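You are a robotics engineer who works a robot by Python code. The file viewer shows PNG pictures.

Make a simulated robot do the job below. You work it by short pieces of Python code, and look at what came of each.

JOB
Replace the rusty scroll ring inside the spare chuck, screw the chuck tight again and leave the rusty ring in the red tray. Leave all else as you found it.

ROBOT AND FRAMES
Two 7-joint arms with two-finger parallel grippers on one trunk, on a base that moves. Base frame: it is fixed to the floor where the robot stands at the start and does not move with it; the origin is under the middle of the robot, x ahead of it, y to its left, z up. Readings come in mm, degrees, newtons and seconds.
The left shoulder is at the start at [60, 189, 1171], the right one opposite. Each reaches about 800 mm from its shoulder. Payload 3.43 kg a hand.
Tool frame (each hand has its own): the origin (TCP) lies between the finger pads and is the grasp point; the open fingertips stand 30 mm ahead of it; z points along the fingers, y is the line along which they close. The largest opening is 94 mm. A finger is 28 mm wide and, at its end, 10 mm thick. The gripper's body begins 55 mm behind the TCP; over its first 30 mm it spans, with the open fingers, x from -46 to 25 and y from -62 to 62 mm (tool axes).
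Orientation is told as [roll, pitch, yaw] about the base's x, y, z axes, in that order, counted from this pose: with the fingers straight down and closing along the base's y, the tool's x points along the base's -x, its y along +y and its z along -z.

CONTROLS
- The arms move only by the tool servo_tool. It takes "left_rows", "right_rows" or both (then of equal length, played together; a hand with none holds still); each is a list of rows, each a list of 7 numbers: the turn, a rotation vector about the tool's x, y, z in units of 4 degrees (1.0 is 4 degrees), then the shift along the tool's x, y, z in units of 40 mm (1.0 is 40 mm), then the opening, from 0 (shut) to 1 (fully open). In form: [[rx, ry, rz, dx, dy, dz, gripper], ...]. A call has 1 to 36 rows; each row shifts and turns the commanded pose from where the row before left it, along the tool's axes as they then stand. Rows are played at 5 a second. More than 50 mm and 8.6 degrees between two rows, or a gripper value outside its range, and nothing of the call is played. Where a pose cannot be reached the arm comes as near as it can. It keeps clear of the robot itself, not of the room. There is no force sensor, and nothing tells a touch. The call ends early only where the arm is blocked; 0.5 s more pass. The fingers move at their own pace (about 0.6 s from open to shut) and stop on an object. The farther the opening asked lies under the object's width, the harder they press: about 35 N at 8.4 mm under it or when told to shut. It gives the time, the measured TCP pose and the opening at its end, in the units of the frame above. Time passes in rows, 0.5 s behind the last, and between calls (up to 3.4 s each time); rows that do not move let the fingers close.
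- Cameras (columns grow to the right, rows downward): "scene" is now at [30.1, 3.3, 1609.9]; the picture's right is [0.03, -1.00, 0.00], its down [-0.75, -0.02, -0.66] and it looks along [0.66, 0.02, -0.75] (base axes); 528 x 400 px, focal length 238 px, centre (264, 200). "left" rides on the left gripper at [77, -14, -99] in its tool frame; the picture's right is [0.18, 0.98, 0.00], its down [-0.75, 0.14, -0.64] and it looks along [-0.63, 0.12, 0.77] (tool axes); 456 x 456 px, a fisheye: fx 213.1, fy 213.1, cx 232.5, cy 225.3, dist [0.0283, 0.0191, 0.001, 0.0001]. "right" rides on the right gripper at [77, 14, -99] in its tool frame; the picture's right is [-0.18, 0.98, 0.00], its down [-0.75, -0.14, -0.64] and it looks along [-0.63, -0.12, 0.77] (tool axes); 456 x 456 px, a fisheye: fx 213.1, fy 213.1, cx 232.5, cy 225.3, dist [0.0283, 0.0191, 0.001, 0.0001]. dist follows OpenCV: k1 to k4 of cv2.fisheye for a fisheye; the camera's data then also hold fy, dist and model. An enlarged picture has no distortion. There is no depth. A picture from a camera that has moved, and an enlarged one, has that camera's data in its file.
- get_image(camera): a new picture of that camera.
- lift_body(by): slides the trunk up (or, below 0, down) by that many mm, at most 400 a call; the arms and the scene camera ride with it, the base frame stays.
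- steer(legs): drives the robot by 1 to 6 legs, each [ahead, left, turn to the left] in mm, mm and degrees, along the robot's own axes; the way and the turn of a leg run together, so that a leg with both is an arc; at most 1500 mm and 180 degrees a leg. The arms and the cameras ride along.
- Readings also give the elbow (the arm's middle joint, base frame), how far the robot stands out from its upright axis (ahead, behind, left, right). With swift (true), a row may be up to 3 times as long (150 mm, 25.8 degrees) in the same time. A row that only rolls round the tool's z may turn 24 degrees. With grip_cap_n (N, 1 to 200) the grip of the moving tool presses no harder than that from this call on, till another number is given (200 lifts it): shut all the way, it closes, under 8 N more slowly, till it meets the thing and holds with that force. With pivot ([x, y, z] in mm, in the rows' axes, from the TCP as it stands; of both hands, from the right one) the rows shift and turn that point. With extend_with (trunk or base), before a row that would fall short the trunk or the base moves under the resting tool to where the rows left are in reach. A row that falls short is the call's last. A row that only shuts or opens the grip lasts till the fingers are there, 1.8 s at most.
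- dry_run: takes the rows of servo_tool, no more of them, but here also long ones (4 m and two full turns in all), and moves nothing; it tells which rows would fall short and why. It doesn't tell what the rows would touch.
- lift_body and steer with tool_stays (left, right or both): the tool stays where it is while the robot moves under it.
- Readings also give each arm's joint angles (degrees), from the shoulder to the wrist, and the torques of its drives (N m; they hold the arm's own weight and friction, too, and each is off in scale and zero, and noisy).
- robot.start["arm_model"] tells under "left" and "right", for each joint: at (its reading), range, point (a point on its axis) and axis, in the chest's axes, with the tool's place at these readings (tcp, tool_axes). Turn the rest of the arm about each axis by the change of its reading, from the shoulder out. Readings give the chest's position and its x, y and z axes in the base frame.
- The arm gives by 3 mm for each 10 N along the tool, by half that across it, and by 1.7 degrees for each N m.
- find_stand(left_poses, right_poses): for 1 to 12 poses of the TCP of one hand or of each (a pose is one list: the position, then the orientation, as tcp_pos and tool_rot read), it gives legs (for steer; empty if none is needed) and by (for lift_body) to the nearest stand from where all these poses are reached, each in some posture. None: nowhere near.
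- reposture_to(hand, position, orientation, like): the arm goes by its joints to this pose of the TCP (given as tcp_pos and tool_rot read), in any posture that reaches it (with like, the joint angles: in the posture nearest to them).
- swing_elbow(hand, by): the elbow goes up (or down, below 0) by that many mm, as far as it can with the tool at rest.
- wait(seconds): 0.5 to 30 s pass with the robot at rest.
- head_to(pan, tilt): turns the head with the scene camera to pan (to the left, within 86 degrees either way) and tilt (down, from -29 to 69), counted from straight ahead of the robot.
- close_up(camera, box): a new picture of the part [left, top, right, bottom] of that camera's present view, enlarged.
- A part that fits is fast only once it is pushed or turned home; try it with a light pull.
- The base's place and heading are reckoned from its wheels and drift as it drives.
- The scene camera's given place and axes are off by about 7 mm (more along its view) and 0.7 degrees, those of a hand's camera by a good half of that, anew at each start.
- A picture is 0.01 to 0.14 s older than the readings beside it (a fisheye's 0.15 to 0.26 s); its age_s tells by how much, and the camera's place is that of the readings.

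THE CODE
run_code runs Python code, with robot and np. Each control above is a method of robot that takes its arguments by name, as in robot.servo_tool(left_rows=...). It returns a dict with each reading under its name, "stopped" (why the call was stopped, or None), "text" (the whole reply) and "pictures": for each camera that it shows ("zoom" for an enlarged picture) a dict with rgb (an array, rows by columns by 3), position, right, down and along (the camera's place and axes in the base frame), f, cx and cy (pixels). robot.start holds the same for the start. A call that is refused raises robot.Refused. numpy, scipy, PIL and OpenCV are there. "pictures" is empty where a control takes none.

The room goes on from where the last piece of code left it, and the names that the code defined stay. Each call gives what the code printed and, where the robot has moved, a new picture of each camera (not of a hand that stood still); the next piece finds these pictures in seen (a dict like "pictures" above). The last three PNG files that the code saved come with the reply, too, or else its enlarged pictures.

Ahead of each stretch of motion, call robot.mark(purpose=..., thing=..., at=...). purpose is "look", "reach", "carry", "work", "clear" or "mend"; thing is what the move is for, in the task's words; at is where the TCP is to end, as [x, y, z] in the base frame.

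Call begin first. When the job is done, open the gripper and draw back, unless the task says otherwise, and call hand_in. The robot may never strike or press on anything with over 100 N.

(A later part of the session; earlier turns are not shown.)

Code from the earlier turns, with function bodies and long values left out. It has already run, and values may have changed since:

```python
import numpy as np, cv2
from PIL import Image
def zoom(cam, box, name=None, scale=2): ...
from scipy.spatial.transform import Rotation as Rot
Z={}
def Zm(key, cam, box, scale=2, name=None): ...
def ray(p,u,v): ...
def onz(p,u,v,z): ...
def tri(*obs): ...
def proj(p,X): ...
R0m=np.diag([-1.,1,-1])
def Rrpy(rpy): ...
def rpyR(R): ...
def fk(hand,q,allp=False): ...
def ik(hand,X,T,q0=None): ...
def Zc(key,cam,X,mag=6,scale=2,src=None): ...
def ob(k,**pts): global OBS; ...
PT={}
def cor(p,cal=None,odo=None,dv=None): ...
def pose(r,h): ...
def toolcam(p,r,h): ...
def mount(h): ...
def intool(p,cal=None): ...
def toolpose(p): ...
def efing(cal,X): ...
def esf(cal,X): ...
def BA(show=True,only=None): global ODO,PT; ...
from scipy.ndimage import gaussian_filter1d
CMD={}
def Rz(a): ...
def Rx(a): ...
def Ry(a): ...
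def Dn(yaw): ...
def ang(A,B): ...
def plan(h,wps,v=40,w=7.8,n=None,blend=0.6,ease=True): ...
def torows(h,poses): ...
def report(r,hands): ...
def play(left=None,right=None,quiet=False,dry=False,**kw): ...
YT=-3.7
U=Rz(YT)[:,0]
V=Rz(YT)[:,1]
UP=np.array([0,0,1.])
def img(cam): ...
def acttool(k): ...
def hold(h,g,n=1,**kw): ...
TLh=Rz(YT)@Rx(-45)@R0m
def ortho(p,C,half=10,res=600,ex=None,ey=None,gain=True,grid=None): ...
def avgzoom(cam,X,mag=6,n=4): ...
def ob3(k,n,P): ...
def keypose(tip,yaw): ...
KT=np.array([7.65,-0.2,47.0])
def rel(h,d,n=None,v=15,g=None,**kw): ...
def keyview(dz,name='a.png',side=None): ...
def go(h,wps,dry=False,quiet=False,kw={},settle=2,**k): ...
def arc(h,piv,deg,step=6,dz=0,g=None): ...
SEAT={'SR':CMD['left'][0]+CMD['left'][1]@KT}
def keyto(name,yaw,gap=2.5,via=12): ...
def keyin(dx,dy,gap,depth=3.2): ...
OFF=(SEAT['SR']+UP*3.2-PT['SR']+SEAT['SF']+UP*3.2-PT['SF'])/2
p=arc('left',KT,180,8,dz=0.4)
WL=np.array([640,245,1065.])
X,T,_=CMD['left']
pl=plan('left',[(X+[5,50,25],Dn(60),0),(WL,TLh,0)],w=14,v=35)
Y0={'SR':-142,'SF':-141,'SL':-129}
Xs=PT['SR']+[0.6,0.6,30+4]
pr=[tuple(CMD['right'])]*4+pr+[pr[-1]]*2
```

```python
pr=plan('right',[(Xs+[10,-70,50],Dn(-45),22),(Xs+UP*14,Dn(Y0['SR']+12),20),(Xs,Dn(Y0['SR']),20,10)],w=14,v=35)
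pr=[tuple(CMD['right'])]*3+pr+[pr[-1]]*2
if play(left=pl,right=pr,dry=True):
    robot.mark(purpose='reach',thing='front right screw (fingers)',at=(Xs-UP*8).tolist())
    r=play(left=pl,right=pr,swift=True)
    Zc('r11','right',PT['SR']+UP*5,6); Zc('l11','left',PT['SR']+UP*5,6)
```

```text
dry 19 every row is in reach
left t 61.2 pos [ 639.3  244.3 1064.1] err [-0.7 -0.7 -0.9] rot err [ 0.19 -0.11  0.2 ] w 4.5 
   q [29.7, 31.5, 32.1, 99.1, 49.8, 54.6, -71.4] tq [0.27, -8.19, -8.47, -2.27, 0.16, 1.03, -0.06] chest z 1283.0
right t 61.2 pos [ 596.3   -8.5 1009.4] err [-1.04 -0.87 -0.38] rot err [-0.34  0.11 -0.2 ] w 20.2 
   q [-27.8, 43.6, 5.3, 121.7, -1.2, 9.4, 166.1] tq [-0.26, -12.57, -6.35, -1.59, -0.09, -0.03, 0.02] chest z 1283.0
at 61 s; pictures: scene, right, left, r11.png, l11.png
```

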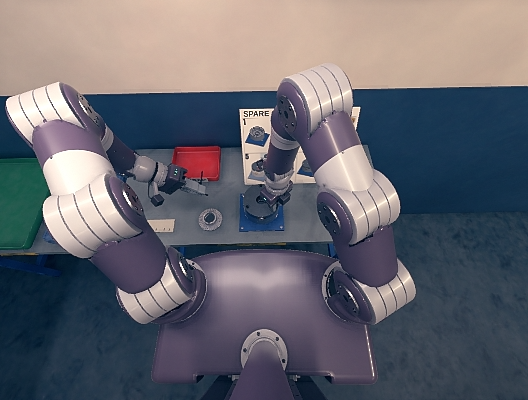

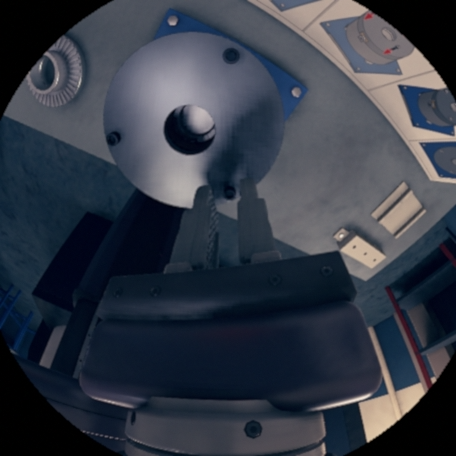

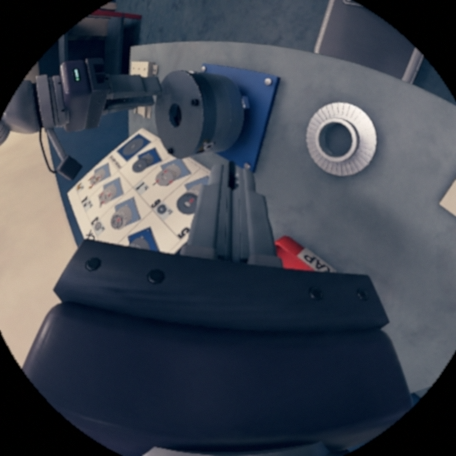

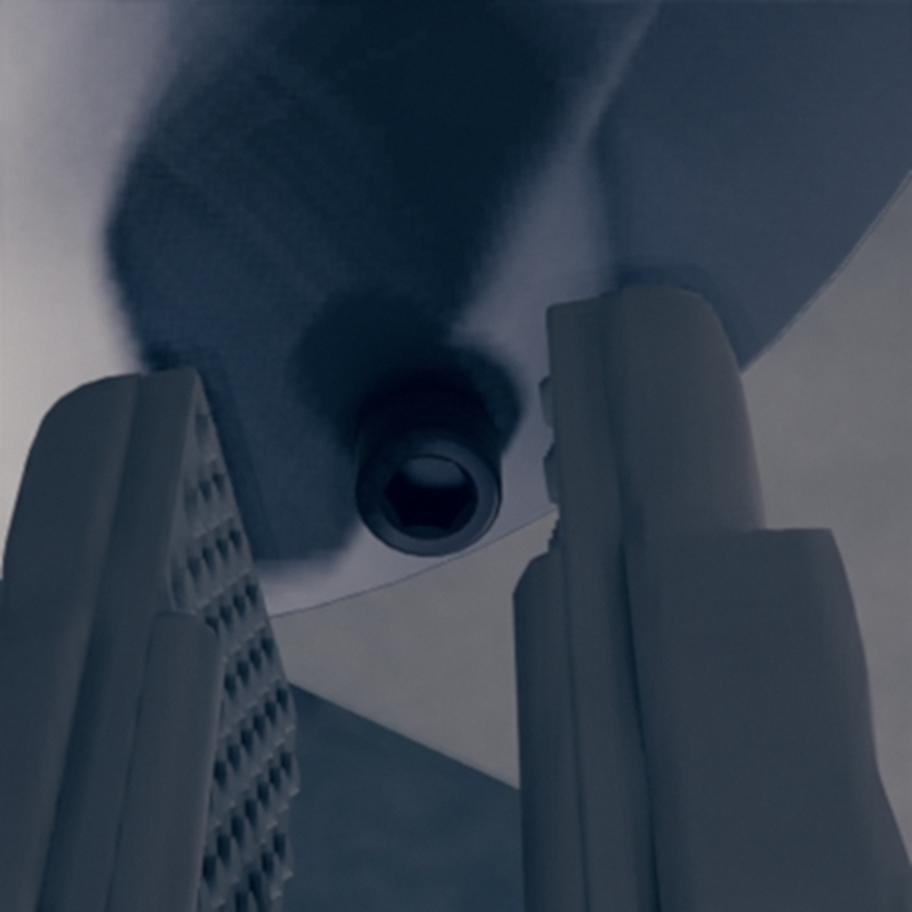

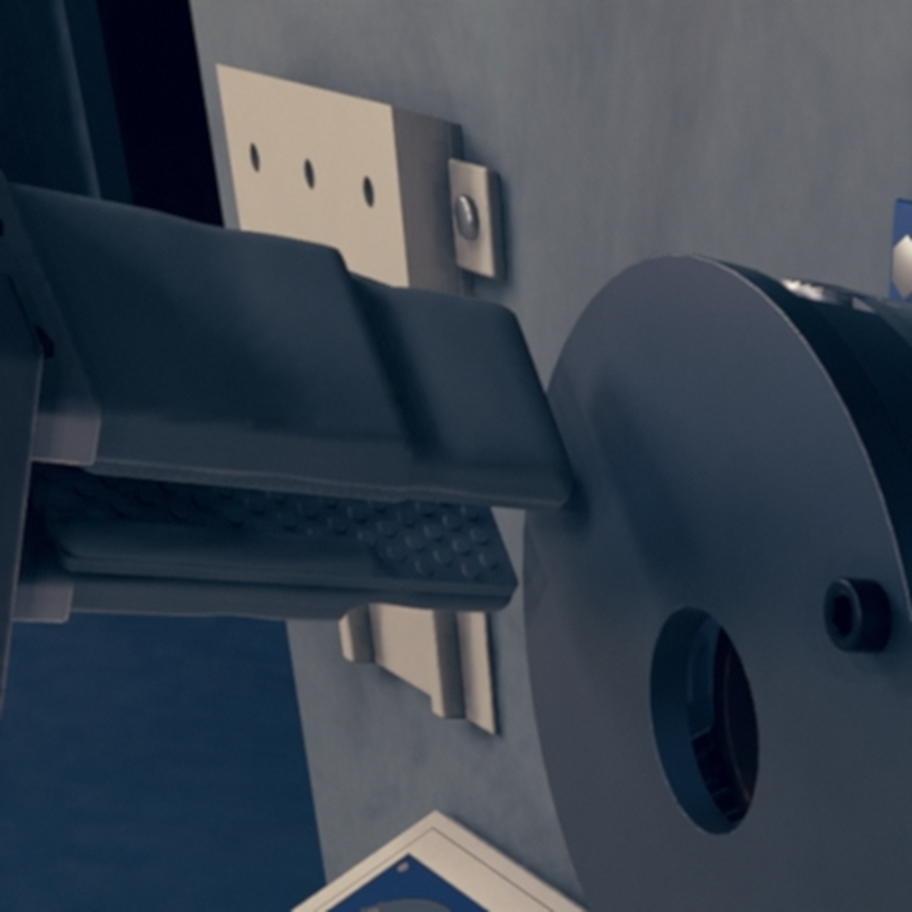

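```python
from scipy.ndimage import map_coordinates
class Mos:
    """enlarged tiles of a hand camera, sampled at points given in its tool frame (or base frame by the commanded pose)"""
    def __init__(s,cam,mag=4):
        s.cam=cam; s.mag=mag; s.p0=img(cam); s.q0=intool(s.p0); s.t={}; s.X,s.T=CMD[cam][0].copy(),CMD[cam][1].copy(); s.step=456/mag*0.6
    def tile(s,i,j):
        if (i,j) not in s.t:
            w=456/s.mag/2; u=min(max((i+.5)*s.step,w),456-w); v=min(max((j+.5)*s.step,w),456-w)
            p=dict(zoom(s.cam,[u-w,v-w,u+w,v+w])); p['cam']=s.cam; s.t[i,j]=intool(p)
        return s.t[i,j]
    def sample(s,P,base=True):
        sh=P.shape[:-1]; P=P.reshape(-1,3)
        if base: P=(P-s.X)@s.T
        uv=proj(s.q0,P); ij=np.floor(uv/s.step).astype(int); out=np.zeros((len(P),3)); ok=(uv>0).all(1)&(uv<456).all(1)
        for i,j in {tuple(a) for a in ij[ok]}:
            m=ok&(ij[:,0]==i)&(ij[:,1]==j); q=s.tile(i,j); w=proj(q,P[m])-0.5
            for c in range(3): out[m,c]=map_coordinates(q['rgb'][...,c].astype(float),[w[:,1],w[:,0]],order=1)
        return out.reshape(sh+(3,))
    def ortho(s,C,half,res=600,ex=None,ey=None,base=True,grid=None,gain=99.5,circles=()):
        ex=U if ex is None else np.array(ex); ey=V if ey is None else np.array(ey)
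        a=(res/2-0.5-np.arange(res))/res*2*half; im=s.sample(np.array(C)+a[:,None,None]*ex+a[None,:,None]*ey,base)
        lo,hi=np.percentile(im,0.5),np.percentile(im,gain); im=np.ascontiguousarray((np.clip((im-lo)/(hi-lo+1e-6),0,1)**0.7*255).astype(np.uint8)); k=res/2/half
        if grid:
            g=np.arange(-int(half/grid),int(half/grid)+1)*grid
            for t in g:
                for u_ in g: cv2.circle(im,(int(round(res/2-u_*k)),int(round(res/2-t*k))),3 if t==0 and u_==0 else 1,(255,255,0),-1)
        for R_ in circles:
            for t in np.radians(np.arange(0,360,10)): cv2.circle(im,(int(round(res/2+R_*k*np.sin(t))),int(round(res/2-R_*k*np.cos(t)))),1,(255,0,0),-1)
        return im
    def edges(s,C,R_,w=2.0,angs=None,sign=0,base=True):
        t=np.radians(np.arange(0,360,4) if angs is None else angs); rr=R_+np.arange(-w,w,0.05); dt=np.linspace(-1,1,5)*min(0.03,0.6/R_)
        tt=t[:,None,None]+dt[None,None,:]; P=np.array(C)+np.stack([rr[None,:,None]*np.cos(tt),rr[None,:,None]*np.sin(tt),0*rr[None,:,None]*tt],-1)
        I=s.sample(P,base).mean(2); G=gaussian_filter1d(I,3,axis=1,order=1,mode='nearest')
        S=np.linalg.norm(G,axis=2) if sign==0 else sign*G.sum(2); k=S.argmax(1); r_=rr[k]
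        return np.array(C)+np.stack([r_*np.cos(t),r_*np.sin(t),0*t],1),S.max(1)
    def cam0(s,base=True): return s.X+s.T@s.q0['position'] if base else s.q0['position']
    def circle(s,C,R_,w=2.0,angs=None,sign=0,base=True,it=2):
        """fits a circle on the plane through C; gives centre, radius, rms, inliers"""
        C=np.array(C,float)
        for n in range(it):
            P,S=s.edges(C,R_,w if n==0 else min(w,0.8),angs,sign,base); P=P[S>0.15*np.median(S)]
            best=None; rng=np.random.default_rng(0)
            for _ in range(300):
                Q=P[rng.choice(len(P),3,replace=False),:2]; A=np.c_[2*Q,np.ones(3)]
                if abs(np.linalg.det(A))<1e-6: continue
                c=np.linalg.solve(A,(Q**2).sum(1)); r_=np.sqrt(c[2]+c[:2]@c[:2]); e=np.abs(np.linalg.norm(P[:,:2]-c[:2],axis=1)-r_)<0.15
                if abs(r_-R_)<w and (best is None or e.sum()>best.sum()): best=e
            Q=P[best,:2]; c=np.linalg.lstsq(np.c_[2*Q,np.ones(len(Q))],(Q**2).sum(1),rcond=None)[0]; R_=np.sqrt(c[2]+c[:2]@c[:2]); C[:2]=c[:2]
        return C,R_,np.std(np.linalg.norm(Q-C[:2],axis=1)),len(Q)
O=(PT['SL']+PT['SR']+PT['SF'])/3; O[2]=969.5
m=Mos('right'); print(O)
print('rim',m.circle(O,62.5,3)); print('hole',m.circle(O,17,2.5))
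a=m.ortho(O,70,900,circles=(62.5,17),grid=10)
Image.fromarray(a).save('a.png')
Image.fromarray(np.hstack([m.ortho(PT[n]*[1,1,0]+UP*976,8,400,grid=1,circles=(4.8,)) for n in ('SL','SF','SR')])).save('b.png')
```

```text
[627.48  38.08 969.5 ]
rim (array([628.04,  38.03, 969.5 ]), np.float64(64.55266834583398), np.float64(0.07628193339095202), 59)
hole (array([628.12,  38.1 , 969.5 ]), np.float64(17.997871030013737), np.float64(0.06612712536970826), 81)
at 61 s; pictures: a.png, b.png
```

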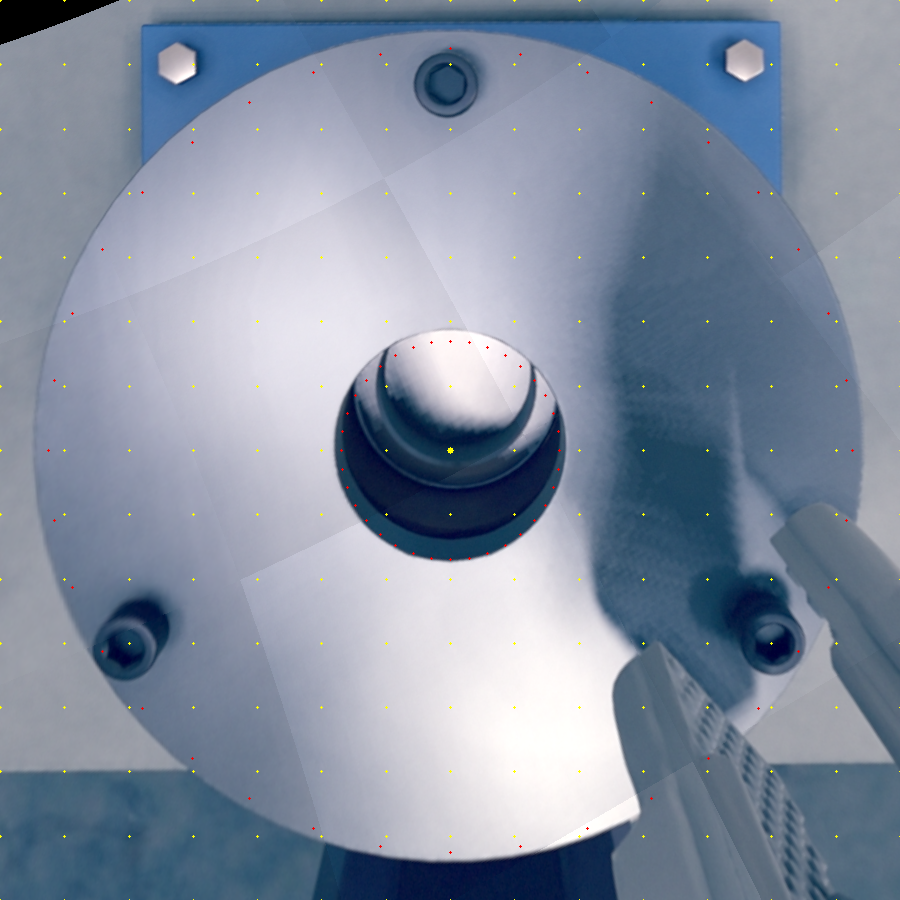

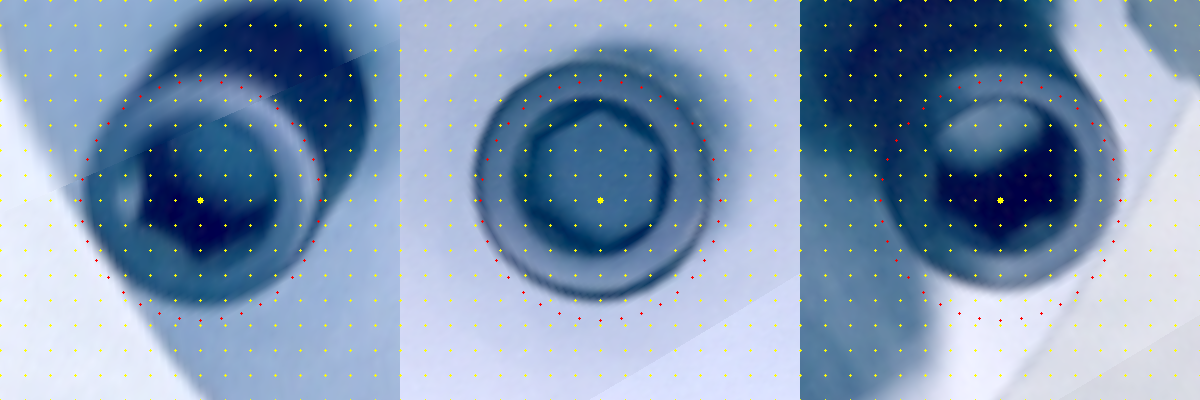

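```python
SR_R={'SR':np.array([597.57,-8.58,0])}
ZF=1000.3
def stroke(X,yaw,sgn,g,dz=0,tot=328):
    st=[8]+[24]*((tot-16)//24)+[8]; out=[]; y=yaw; X=np.array(X,float)
    for i,s_ in enumerate(st):
        y+=sgn*s_
        if i==0 or i==len(st)-1: X=X+UP*dz/2
        out.append((X.copy(),Dn(y),g))
    return out,X,y
def torows(h,poses):
    X,T,_=CMD[h]; rows=[]
    for X2,T2,g in poses:
        rv=np.degrees(Rot.from_matrix(T.T@T2).as_rotvec())/4; d=T.T@(X2-X)/40
        row=np.r_[rv,d,np.clip(g/94,0,1)]; row=np.round(row,7); rows.append([float(a)+0.0 for a in row]); X,T=X2,T2
    return rows
X0=SR_R['SR']+UP*ZF
robot.mark(purpose='work',thing='front right screw: spin it out',at=X0.tolist())
p=plan('right',[(X0+UP*3,None,18,4),(X0,None,17,3)],blend=0,ease=False)
r=play(right=p+[(X0,Dn(Y0['SR']),0)])
p,X1,y1=stroke(X0,Y0['SR'],1,0,0.9)
r=play(right=p)
r=play(right=[(X1,Dn(y1),17)]*2)
m=Mos('right'); O=np.array([628.0,38.0,968.8])
print('rim',m.circle(O,65,2)); print('hole',m.circle(O,18,2))
Image.fromarray(np.hstack([m.ortho(SR_R['SR']+UP*976.2,8,500,grid=1,circles=(4.8,)),m.ortho(PT['SF']*[1,1,0]+UP*975.3,8,500,grid=1,circles=(4.8,))])).save('b.png')
```

```text
right t 62.7 pos [ 595.9   -9.  1000.8] err [-1.67 -0.42  0.5 ] rot err [ 0.16  0.12 -0.1 ] w 8.7 
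   q [-27.2, 45.0, 5.9, 121.0, 1.9, 8.2, 162.3] tq [1.07, -11.9, -6.17, -1.41, -0.14, -0.12, 0.01] chest z 1282.8
right t 66.1 pos [ 595.9   -8.2 1001.3] err [-1.67  0.38  0.1 ] rot err [0.19 0.12 0.1 ] w 8.3 
   q [-27.4, 42.8, 10.7, 118.3, 1.5, 8.1, -165.4] tq [1.39, -10.68, -5.35, -0.53, -0.07, 0.35, -0.06] chest z 1285.6
right t 66.9 pos [ 597.1   -9.6 1000.3] err [-0.47 -1.02 -0.9 ] rot err [ 0.09  0.11 -0.1 ] w 17.2 
   q [-27.3, 43.0, 10.8, 118.2, 1.1, 8.1, -164.7] tq [-0.23, -12.21, -6.59, -1.57, -0.07, -0.01, 0.0] chest z 1285.6
rim (array([628.58,  40.2 , 968.8 ]), np.float64(64.89478846037466), np.float64(0.07717978923714972), 53)
hole (array([628.65,  40.03, 968.8 ]), np.float64(18.131646340575063), np.float64(0.06832372451060909), 90)
at 67 s; pictures: scene, right, b.png
```

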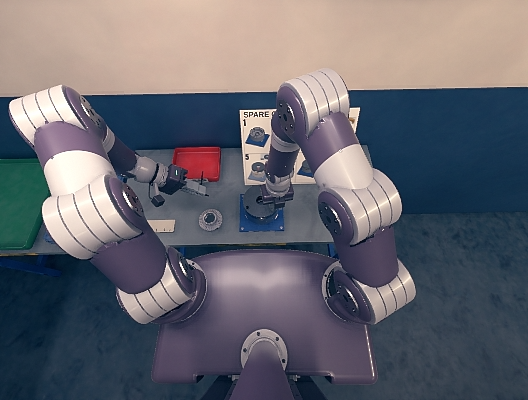

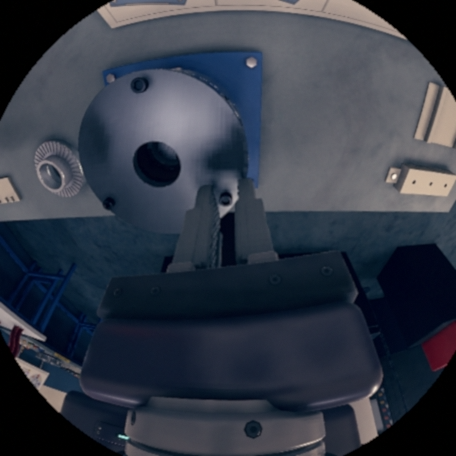

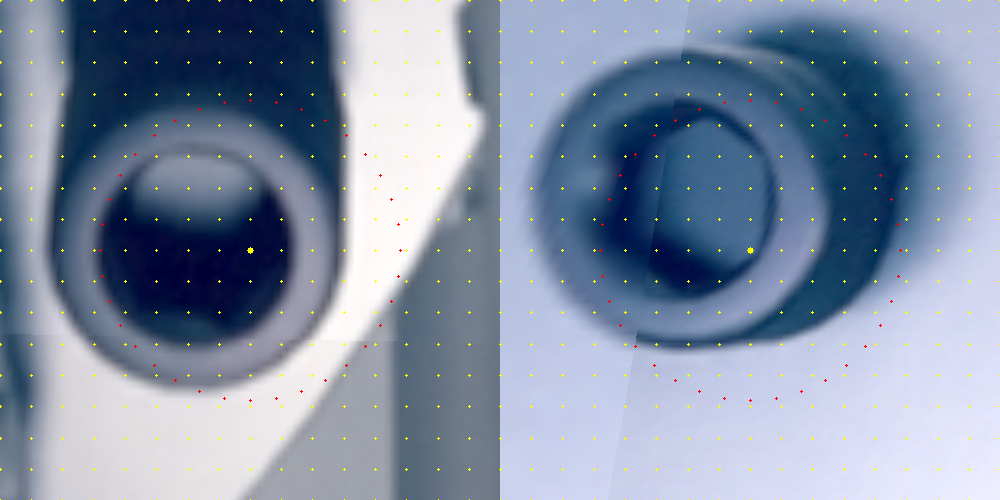

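```python
REL={'SR':np.array([-30.2,-46.7,0])}
def headz(name,z0,show=False):
    m=Mos('right'); O=np.array([628.3,39.0,968.8]); c=m.circle(O,18.1,2.2)[0]
    C_=c+REL[name]; C_[2]=z0; v=C_-m.cam0(); a=np.degrees(np.arctan2(v[1],v[0]))
    h,R_,sd,n=m.circle(C_,4.75,1.6,angs=a+np.arange(-85,86,5),sign=1)
    e=(h-C_)[:2]; vh=v[:2]/np.linalg.norm(v[:2]); z=z0+(e@vh)*abs(v[2])/np.linalg.norm(v[:2])
    tl=m.T.T@(h-m.X)
    print('  centre',c[:2],'head z %.2f R %.2f n %d'%(z,R_,n),'side %.2f'%(e@[-vh[1],vh[0]]),'tool',tl)
    if show: Image.fromarray(m.ortho(C_,10,600,grid=1,circles=(4.8,))).save('b.png')
    return z
SR_R['SR']=np.array([597.6,-7.8,0])
ZH=[headz('SR',976.2)]
def cycle(name,sgn,zt,gw=17):
    """roll back open, grip, turn, open; zt is the TCP height at the grip"""
    X,T,_=CMD['right']; ya=Y0[name] if sgn>0 else Y0[name]+328; yb=ya+328*sgn
    p,_,_=stroke(X,yb,-sgn,gw); Xg=SR_R[name]+UP*zt; p[-1]=(Xg,p[-1][1],gw)
    p2,X1,y1=stroke(Xg,ya,sgn,0,0.9*sgn)
    return play(right=p+[(Xg,Dn(ya),0)]+p2+[(X1,Dn(y1),gw)]*2,quiet=True)
for i in (1,2,3):
    r=cycle('SR',1,ZF+0.9*i); print(r['time_s'],r['right_joint angles']); ZH.append(headz('SR',976.2+0.91*i,True))
```

```text
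centre [628.65  40.02] head z 976.91 R 4.81 n 35 side 0.28 tool [ 0.55 -1.64 25.  ]
74.4 [-27.6, 38.4, 18.6, 113.3, -0.5, 10.0, -162.8]
  centre [628.98  38.71] head z 977.48 R 4.72 n 35 side -0.09 tool [ 0.94  0.17 24.99]
81.9 [-27.5, 36.8, 22.4, 111.1, -0.8, 9.6, -162.9]
  centre [627.83  39.47] head z 979.43 R 4.77 n 35 side 0.27 tool [-0.89 -0.51 24.98]
89.4 [-27.6, 36.4, 22.8, 110.7, -1.6, 10.1, -161.9]
  centre [627.32  39.95] head z 979.09 R 4.73 n 35 side 0.43 tool [-0.57 -0.69 24.97]
at 89 s; pictures: scene, right, b.png
```

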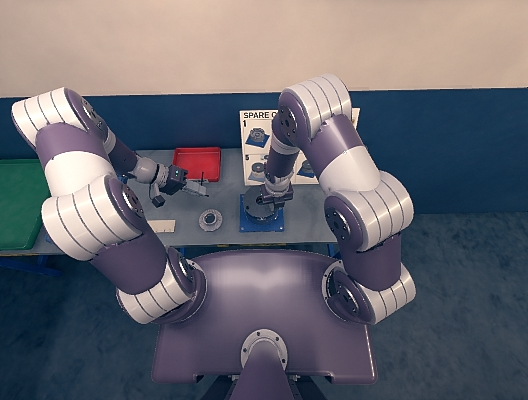

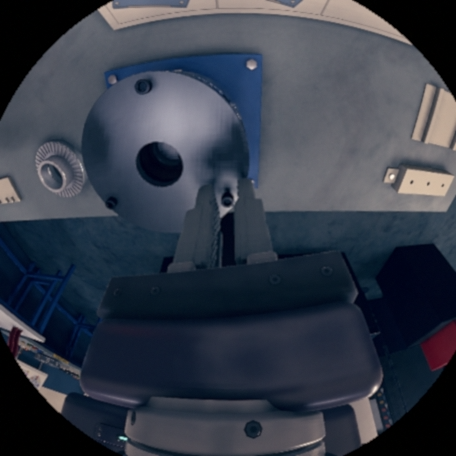

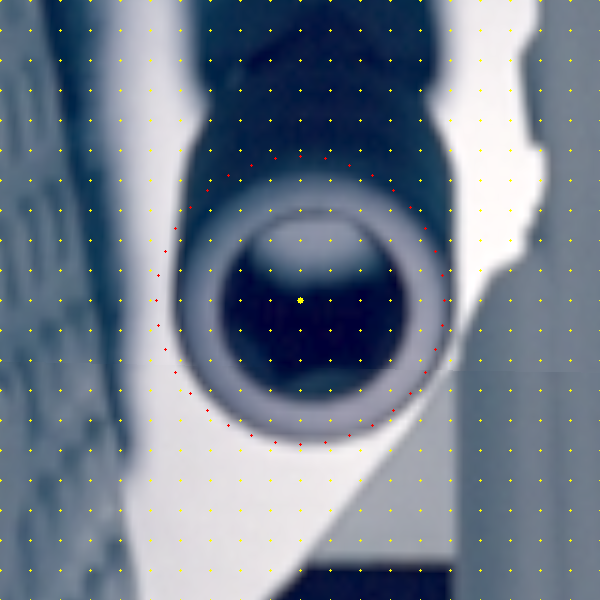

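```python
def headz(name,z0,show=False):
    m=Mos('right'); O=np.array([628.3,39.0,968.8]); c,Rr,_,nr=m.circle(O,64.9,2.5); c2=m.circle(O,18.1,2.5)[0]
    C_=c+REL[name]; C_[2]=z0; cam=m.cam0(); v=C_-cam; a=np.degrees(np.arctan2(v[1],v[0]))
    h,R_,sd,n=m.circle(C_,4.75,1.6,angs=a+np.arange(-85,86,5),sign=1)
    zs=np.arange(970,995,0.02); P=cam+(h-cam)*((zs-cam[2])/(h[2]-cam[2]))[:,None]; rad=np.linalg.norm(P[:,:2]-c[:2],axis=1)*64.9/Rr
    z=zs[np.abs(rad-55.9).argmin()]
    print('  centre',c[:2],c2[:2],'Rrim %.2f (%d) head z %.2f R %.2f n %d'%(Rr,nr,z,R_,n),'tool',m.T.T@(h-m.X))
    if show: Image.fromarray(m.ortho(C_,12,600,grid=1,circles=(4.8,))).save('b.png')
    return z
headz('SR',978.9)
for i in (4,5):
    r=cycle('SR',1,ZF+0.9*i); print(r['time_s'],r['right_joint angles']); ZH.append(headz('SR',976.2+0.91*i,True))
```

```text
centre [627.12  40.47] [627.32  39.95] Rrim 64.85 (52) head z 980.78 R 4.73 n 35 tool [-0.59 -0.7  25.  ]
96.9 [-27.5, 32.5, 29.3, 106.5, -0.3, 11.6, -163.2]
  centre [627.46  39.67] [627.6   39.41] Rrim 64.84 (52) head z 979.16 R 4.77 n 35 tool [ 0.38 -0.24 24.96]
104.4 [-27.4, 31.9, 31.1, 105.1, 0.5, 11.9, -164.0]
  centre [627.55  39.72] [627.58  39.39] Rrim 64.70 (54) head z 979.84 R 4.71 n 35 tool [ 0.9  -0.19 24.95]
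at 104 s; pictures: scene, b.png
```

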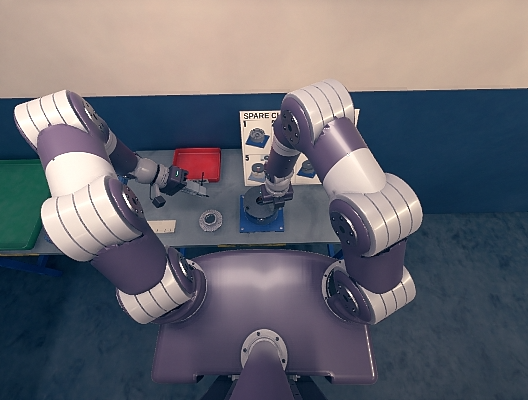

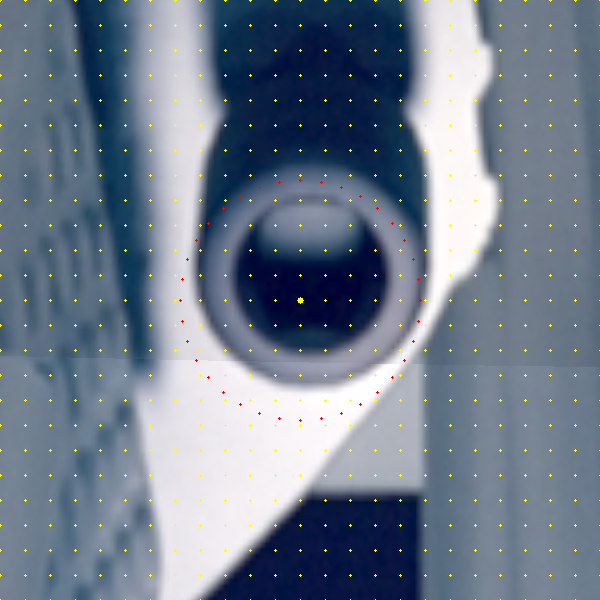

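```python
X,T,_=CMD['right']; Xg=SR_R['SR']+UP*1003.4+[0,0.3,0]
robot.mark(purpose='carry',thing='front right screw, to the screw block',at=(PT['H1']+UP*35).tolist())
r=play(right=[(Xg,T,15),(Xg,T,0)])
r=play(right=[(Xg+UP*1.5,T,0),(Xg+UP*3,T,0),(Xg+UP*3,T,0),(Xg+UP*3,T,0)])
m=Mos('right'); print(m.circle(np.array([628.3,39.0,968.8]),64.9,2.5))
Image.fromarray(m.ortho(SR_R['SR']+UP*982,12,600,grid=1,circles=(4.8,))).save('b.png')
```

```text
right t 105.1 pos [ 596.7   -8.9 1003.7] err [-0.9 -1.4  0.3] rot err [-0.02  0.2  -0.2 ] w 8.7 
   q [-27.4, 32.2, 31.2, 104.9, 0.5, 11.9, -164.0] tq [0.2, -11.03, -6.5, -1.71, 0.07, -0.07, -0.06] chest z 1292.4
right t 106.2 pos [ 597.9   -8.7 1006.6] err [ 0.3 -1.2  0.2] rot err [-0.22  0.18 -0.2 ] w 8.7 
   q [-27.6, 32.0, 31.0, 105.0, -0.5, 12.2, -162.8] tq [0.04, -13.3, -8.26, -3.15, 0.17, -0.76, -0.13] chest z 1292.3
(array([627.31,  39.98, 968.8 ]), np.float64(64.75416385558731), np.float64(0.07603606136532991), 56)
at 106 s; pictures: scene, right, b.png
```

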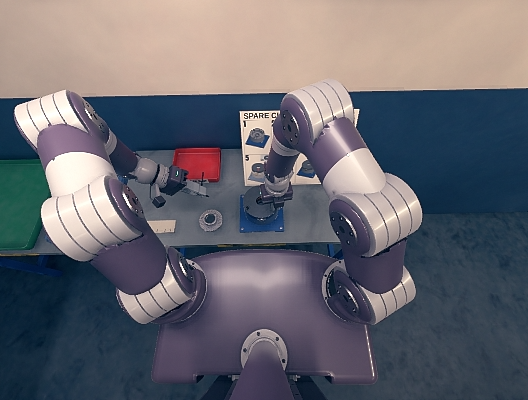

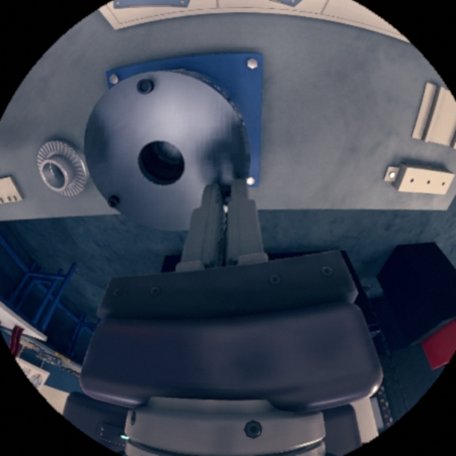

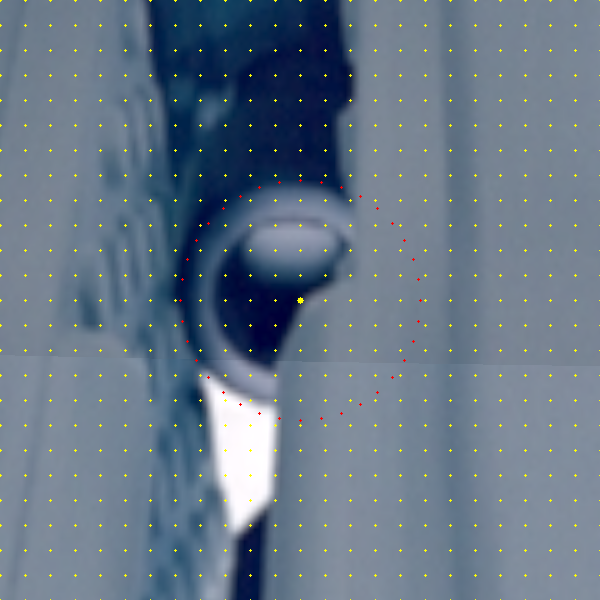

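```python
X,T,_=CMD['right']; TAKE={'SR':(Xg.copy(),186)}
r=go('right',[(X+UP*36,T,0,8)],settle=1)
Zc('l12','left',X-UP*10,6); Zc('r12','right',X-UP*10,6)
```

```text
right t 107.6 pos [ 597.9   -8.8 1041.5] err [ 0.3 -1.3 -0.9] rot err [-0.1  -0.01 -0.2 ] w 8.7 
   q [-27.6, 26.3, 29.1, 108.2, -0.5, 16.4, -162.8] tq [0.45, -10.88, -7.32, -2.38, 0.05, 0.08, -0.07] chest z 1292.3
at 108 s; pictures: scene, right, l12.png, r12.png
```

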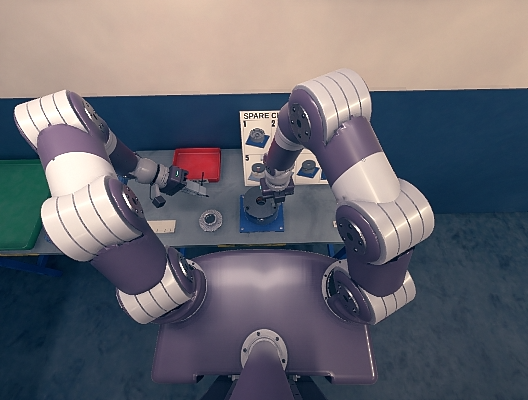

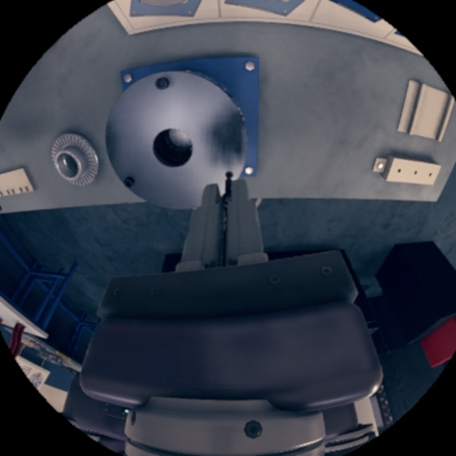

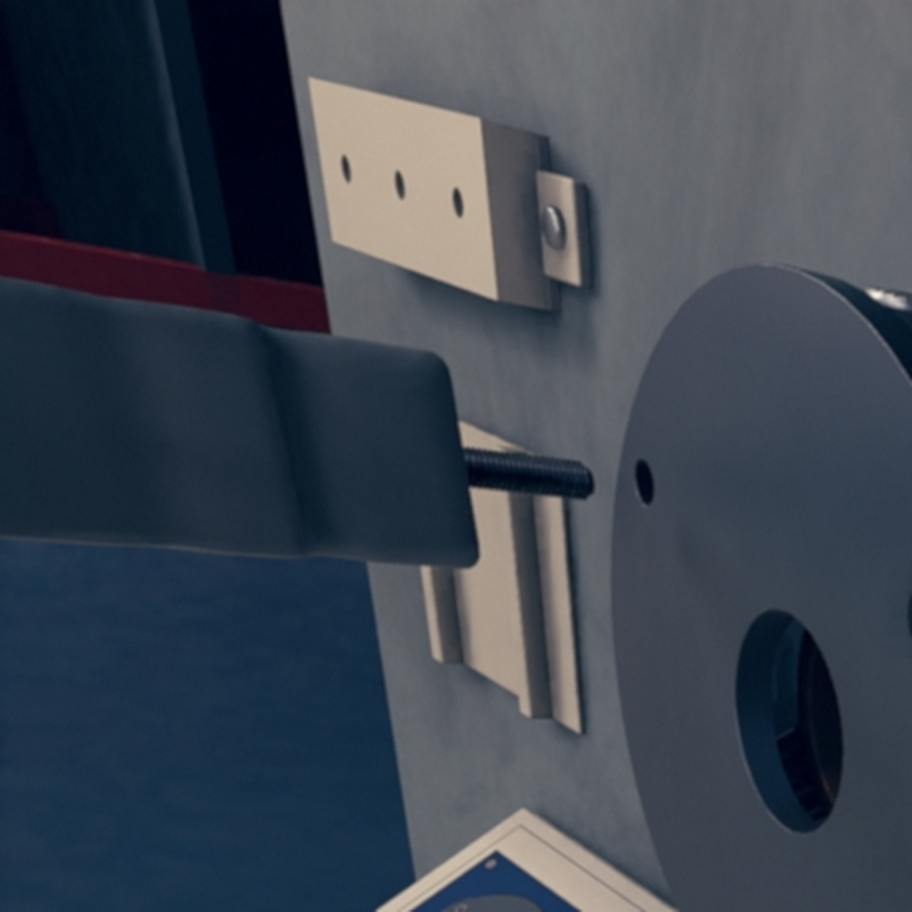

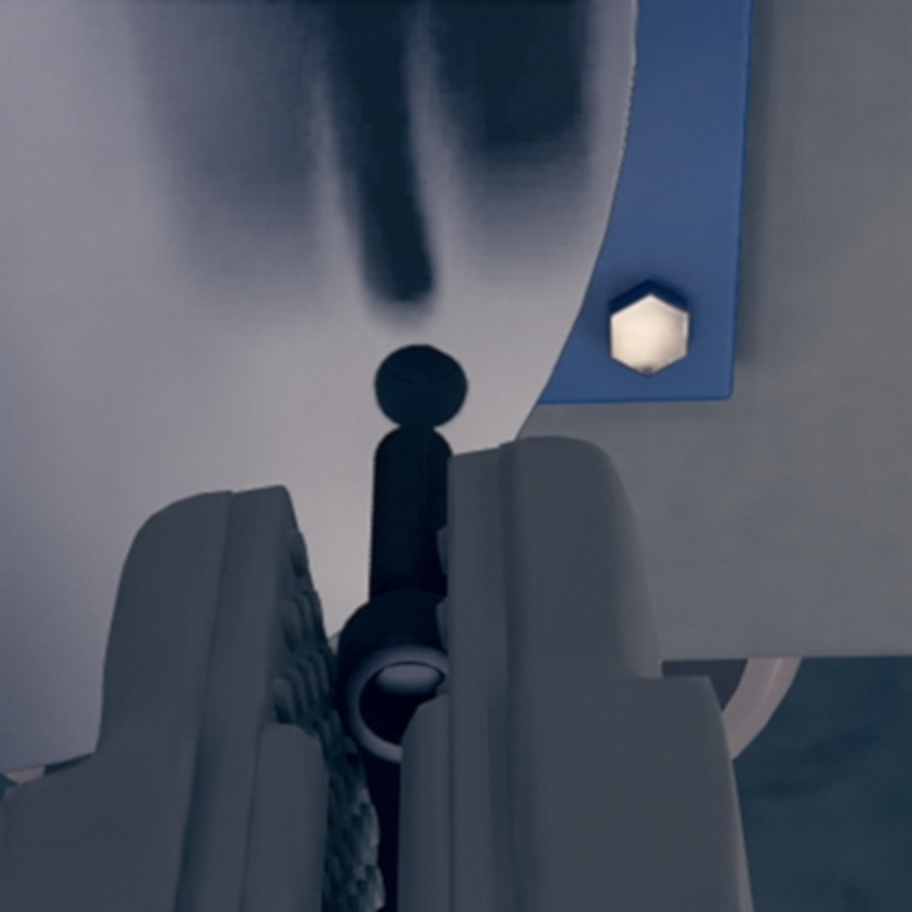

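```python
ql,qr=cor(Z['l12']),cor(Z['r12'])
tip,e1=tri((ql,588,481),(qr,413,458)); hl,e2=tri((ql,645,482),(qr,421,386)); print(tip,e1,hl,e2,tip-hl)
q=intool(Z['r12']); zt=CMD['right'][0][2]-968.8
print('hole',onz(q,421,386,zt),onz(q,375,388,zt),onz(q,467,385,zt)); zt-=(tip-hl)[2]; print('tip',onz(q,413,458,zt),onz(q,375,462,zt),onz(q,452,455,zt)); print('head',onz(q,399,705,24))
```

```text
[596.72  -6.81 979.95] [1.3 1.3] [596.34  -7.46 968.18] [0.84 0.84] [ 0.38  0.65 11.77]
hole [-2.33 -0.19 73.6 ] [-1.83 -3.82 73.6 ] [-2.93  3.42 73.6 ]
tip [-2.34 -0.71 61.83] [-2.14 -3.61 61.83] [-2.64  2.24 61.83]
head [ 0.5  -0.62 24.  ]
at 108 s; pictures: none, as the robot has not moved
```

```python
TIP=np.array([-1.9,-0.7,60.7]); TB=Dn(YT)
def toblock(hn,tip):
    X,T,_=CMD['right']; Xb=PT[hn]+UP*4-TB@tip; y0=(rpyR(T)[2]+60)%360-60
    p=plan('right',[(np.array([585,-110,1046.]),Dn(y0+(YT-y0)*0.42),0),(Xb+[0,15,45],Dn(YT+12),0),(Xb+UP*12,TB,0,25),(Xb,TB,0,10)],w=15,v=40); return p+[p[-1]]*2
p=toblock('H1',TIP)
if play(right=p,dry=True):
    r=play(right=p,swift=True)
    Zc('l13','left',PT['H1']+UP*5,6); Zc('r13','right',PT['H1']+UP*5,6)
```

```text
dry 18 every row is in reach
right t 112.2 pos [ 551.2 -278.4  941.6] err [ 0.23 -1.54 -2.2 ] rot err [0.01 0.1  0.  ] w 8.7 
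   q [23.6, 38.6, 38.5, 103.1, 2.1, -0.3, -27.2] tq [-0.48, -12.12, -6.26, -0.59, 0.09, 0.03, -0.03] chest z 1293.0
at 112 s; pictures: scene, right, l13.png, r13.png
```

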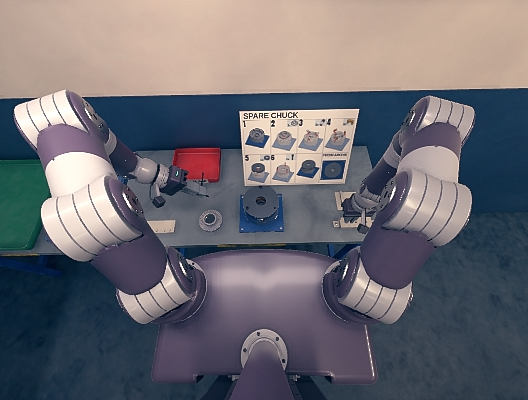

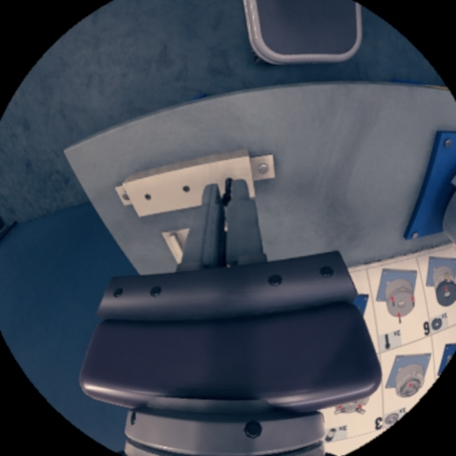

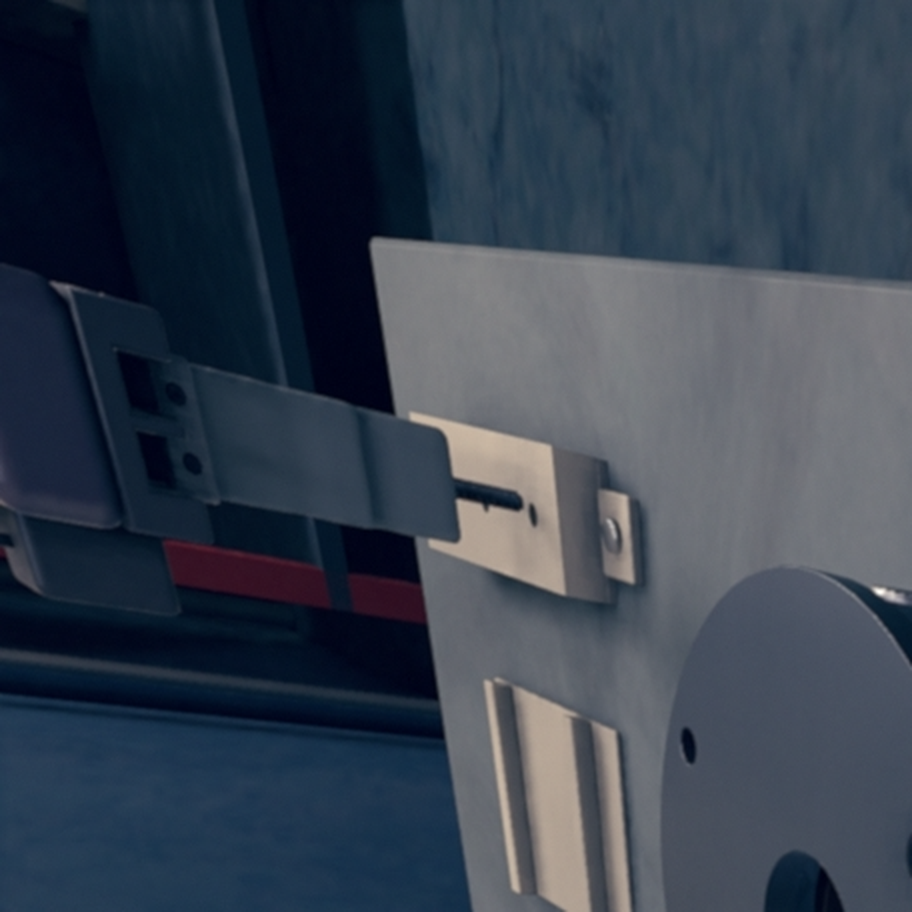

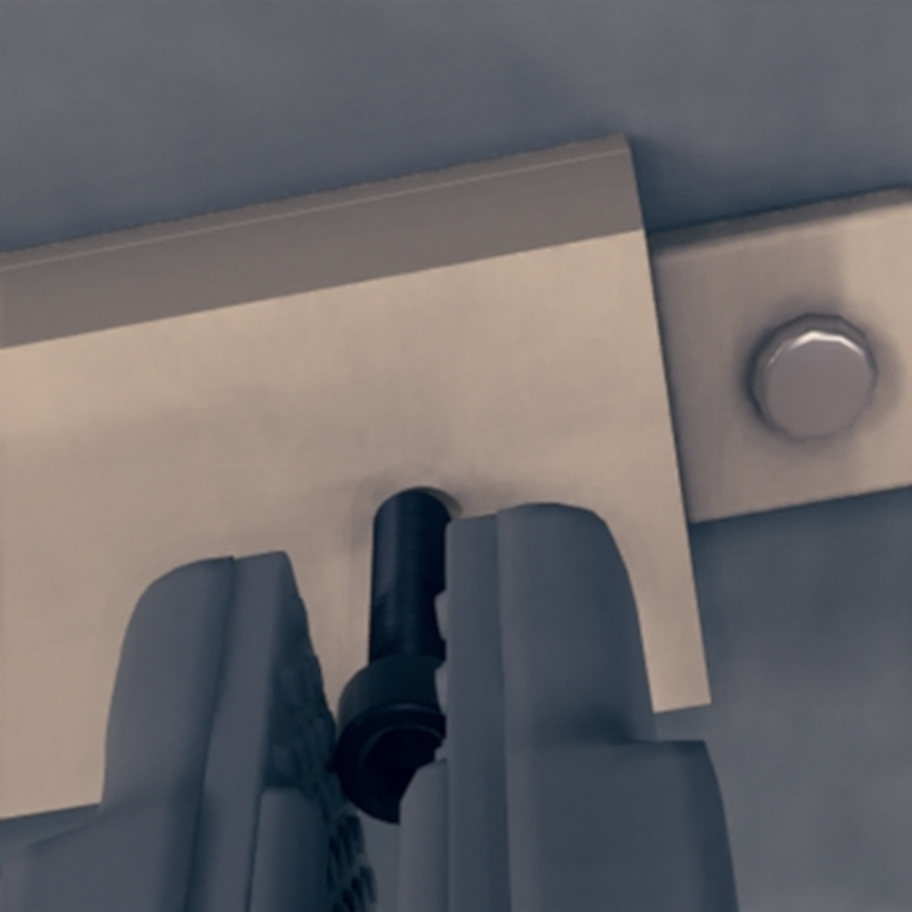

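```python
m=Mos('right'); hs=[m.circle(PT[n]*[1,1,0]+UP*879,3.5,2.5,sign=1) for n in ('H2','H3')]; print(hs)
h2,h3=hs[0][0],hs[1][0]; print('spacing',np.linalg.norm(h2-h3),'H1',2*h2-h3)
q=intool(Z['r13']); X,T,_=CMD['right']; zt=X[2]-879
c1,c2=[X+T@onz(q,*uv,zt) for uv in ((644,229),(710,703))]; print(c1,c2,np.linalg.norm(c1-c2),(c1+c2)/2-V*20)
print('tip',X+T@onz(q,411,524,60.7))
H1e=(2*h2-h3); uv=proj(q,T.T@(H1e-X))[0]; print(uv)
ql,qr=cor(Z['l13']),cor(Z['r13'])
tip,e1=tri((ql,519,501),(qr,411,524)); hl,e2=tri((ql,533,515.5),(qr,*uv)); print(tip,e1,hl,e2,hl-tip)
Image.fromarray(m.ortho(H1e,12,600,grid=1,circles=(3.5,))).save('b.png')
```

```text
[(array([ 552.73, -317.79,  879.  ]), np.float64(3.4455518304723274), np.float64(0.021445639688001773), 90), (array([ 550.26, -358.17,  879.  ]), np.float64(3.427946934569141), np.float64(0.021953886769979176), 90)]
spacing 40.45483821521094 H1 [ 555.19 -277.41  879.  ]
[ 536.14 -256.02  879.  ] [ 576.5 -258.6  879. ] 40.442772736289754 [ 555.03 -277.27  879.  ]
tip [ 552.54 -277.65  883.1 ]
[423.26 528.02]
[ 551.46 -277.74  882.85] [0.52 0.52] [ 554.45 -277.62  878.42] [0.35 0.35] [ 2.99  0.12 -4.43]
at 112 s; pictures: b.png
```

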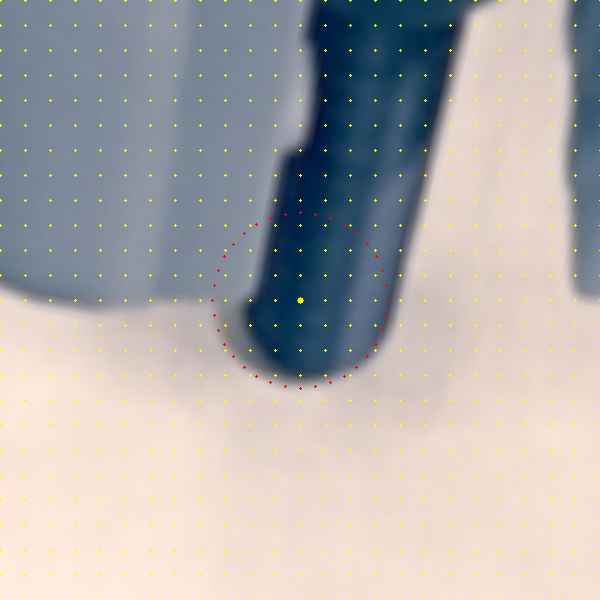

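```python
X,T,_=CMD['right']; Xa=X+[2.8,0.15,0]
r=go('right',[(Xa-UP*2,T,0,3),(Xa-UP*6.5,T,0,3)],blend=0,ease=False)
def two(C_,h1=12,h2=12,z=None):
    m=Mos('right'); a=m.ortho(C_,h1,500,grid=1,circles=(3.5,))
    q2=cor(avgzoom('left',C_,6,2)); d=C_-q2['position']; d[2]=0; d/=np.linalg.norm(d)
    Image.fromarray(np.hstack([a,ortho(q2,C_,h2,500,ex=UP,ey=np.cross(UP,d),grid=2)])).save('b.png'); return m
m=two(np.array([554.3,-277.6,880.9]),12,24)
```

```text
right t 113.2 pos [ 552.2 -277.3  936.8] err [-1.57 -0.59 -0.5 ] rot err [0.01 0.1  0.  ] w 8.7 
   q [23.4, 41.6, 36.3, 103.3, 1.7, -1.2, -26.5] tq [0.15, -12.42, -5.76, -0.39, -0.04, 0.05, -0.02] chest z 1294.9
at 113 s; pictures: scene, right, b.png
```

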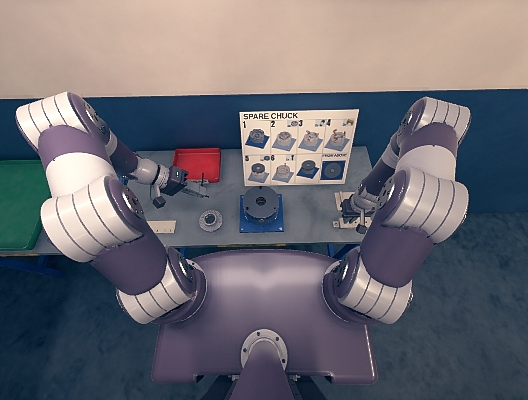

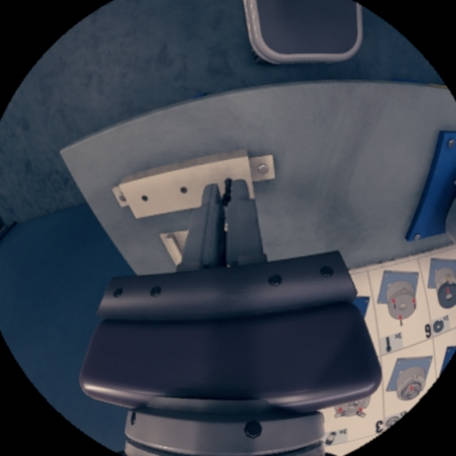

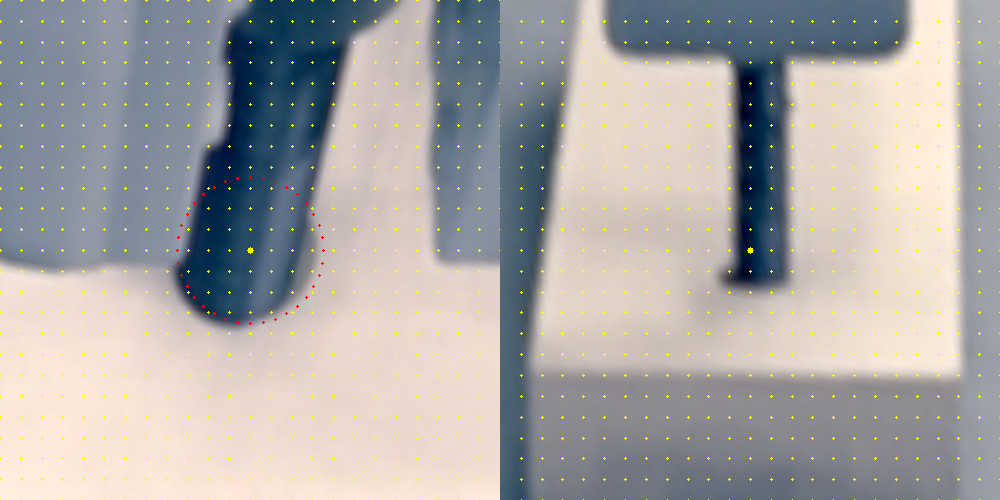

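```python
X,T,_=CMD['right']; Xa=X+[1.0,-0.2,0]
r=go('right',[(Xa-UP*1,T,0,3),(Xa-UP*9,T,0,4)],blend=0,ease=False)
m=two(np.array([554.3,-277.6,880.9]),12,24)
```

```text
right t 114.3 pos [ 553.1 -277.4  928.2] err [-1.67 -0.49 -0.1 ] rot err [0.01 0.1  0.  ] w 8.7 
   q [23.4, 43.2, 36.7, 101.8, 1.0, -1.7, -25.8] tq [0.1, -12.54, -5.93, -0.52, -0.06, 0.01, -0.03] chest z 1294.9
at 114 s; pictures: scene, right, b.png
```

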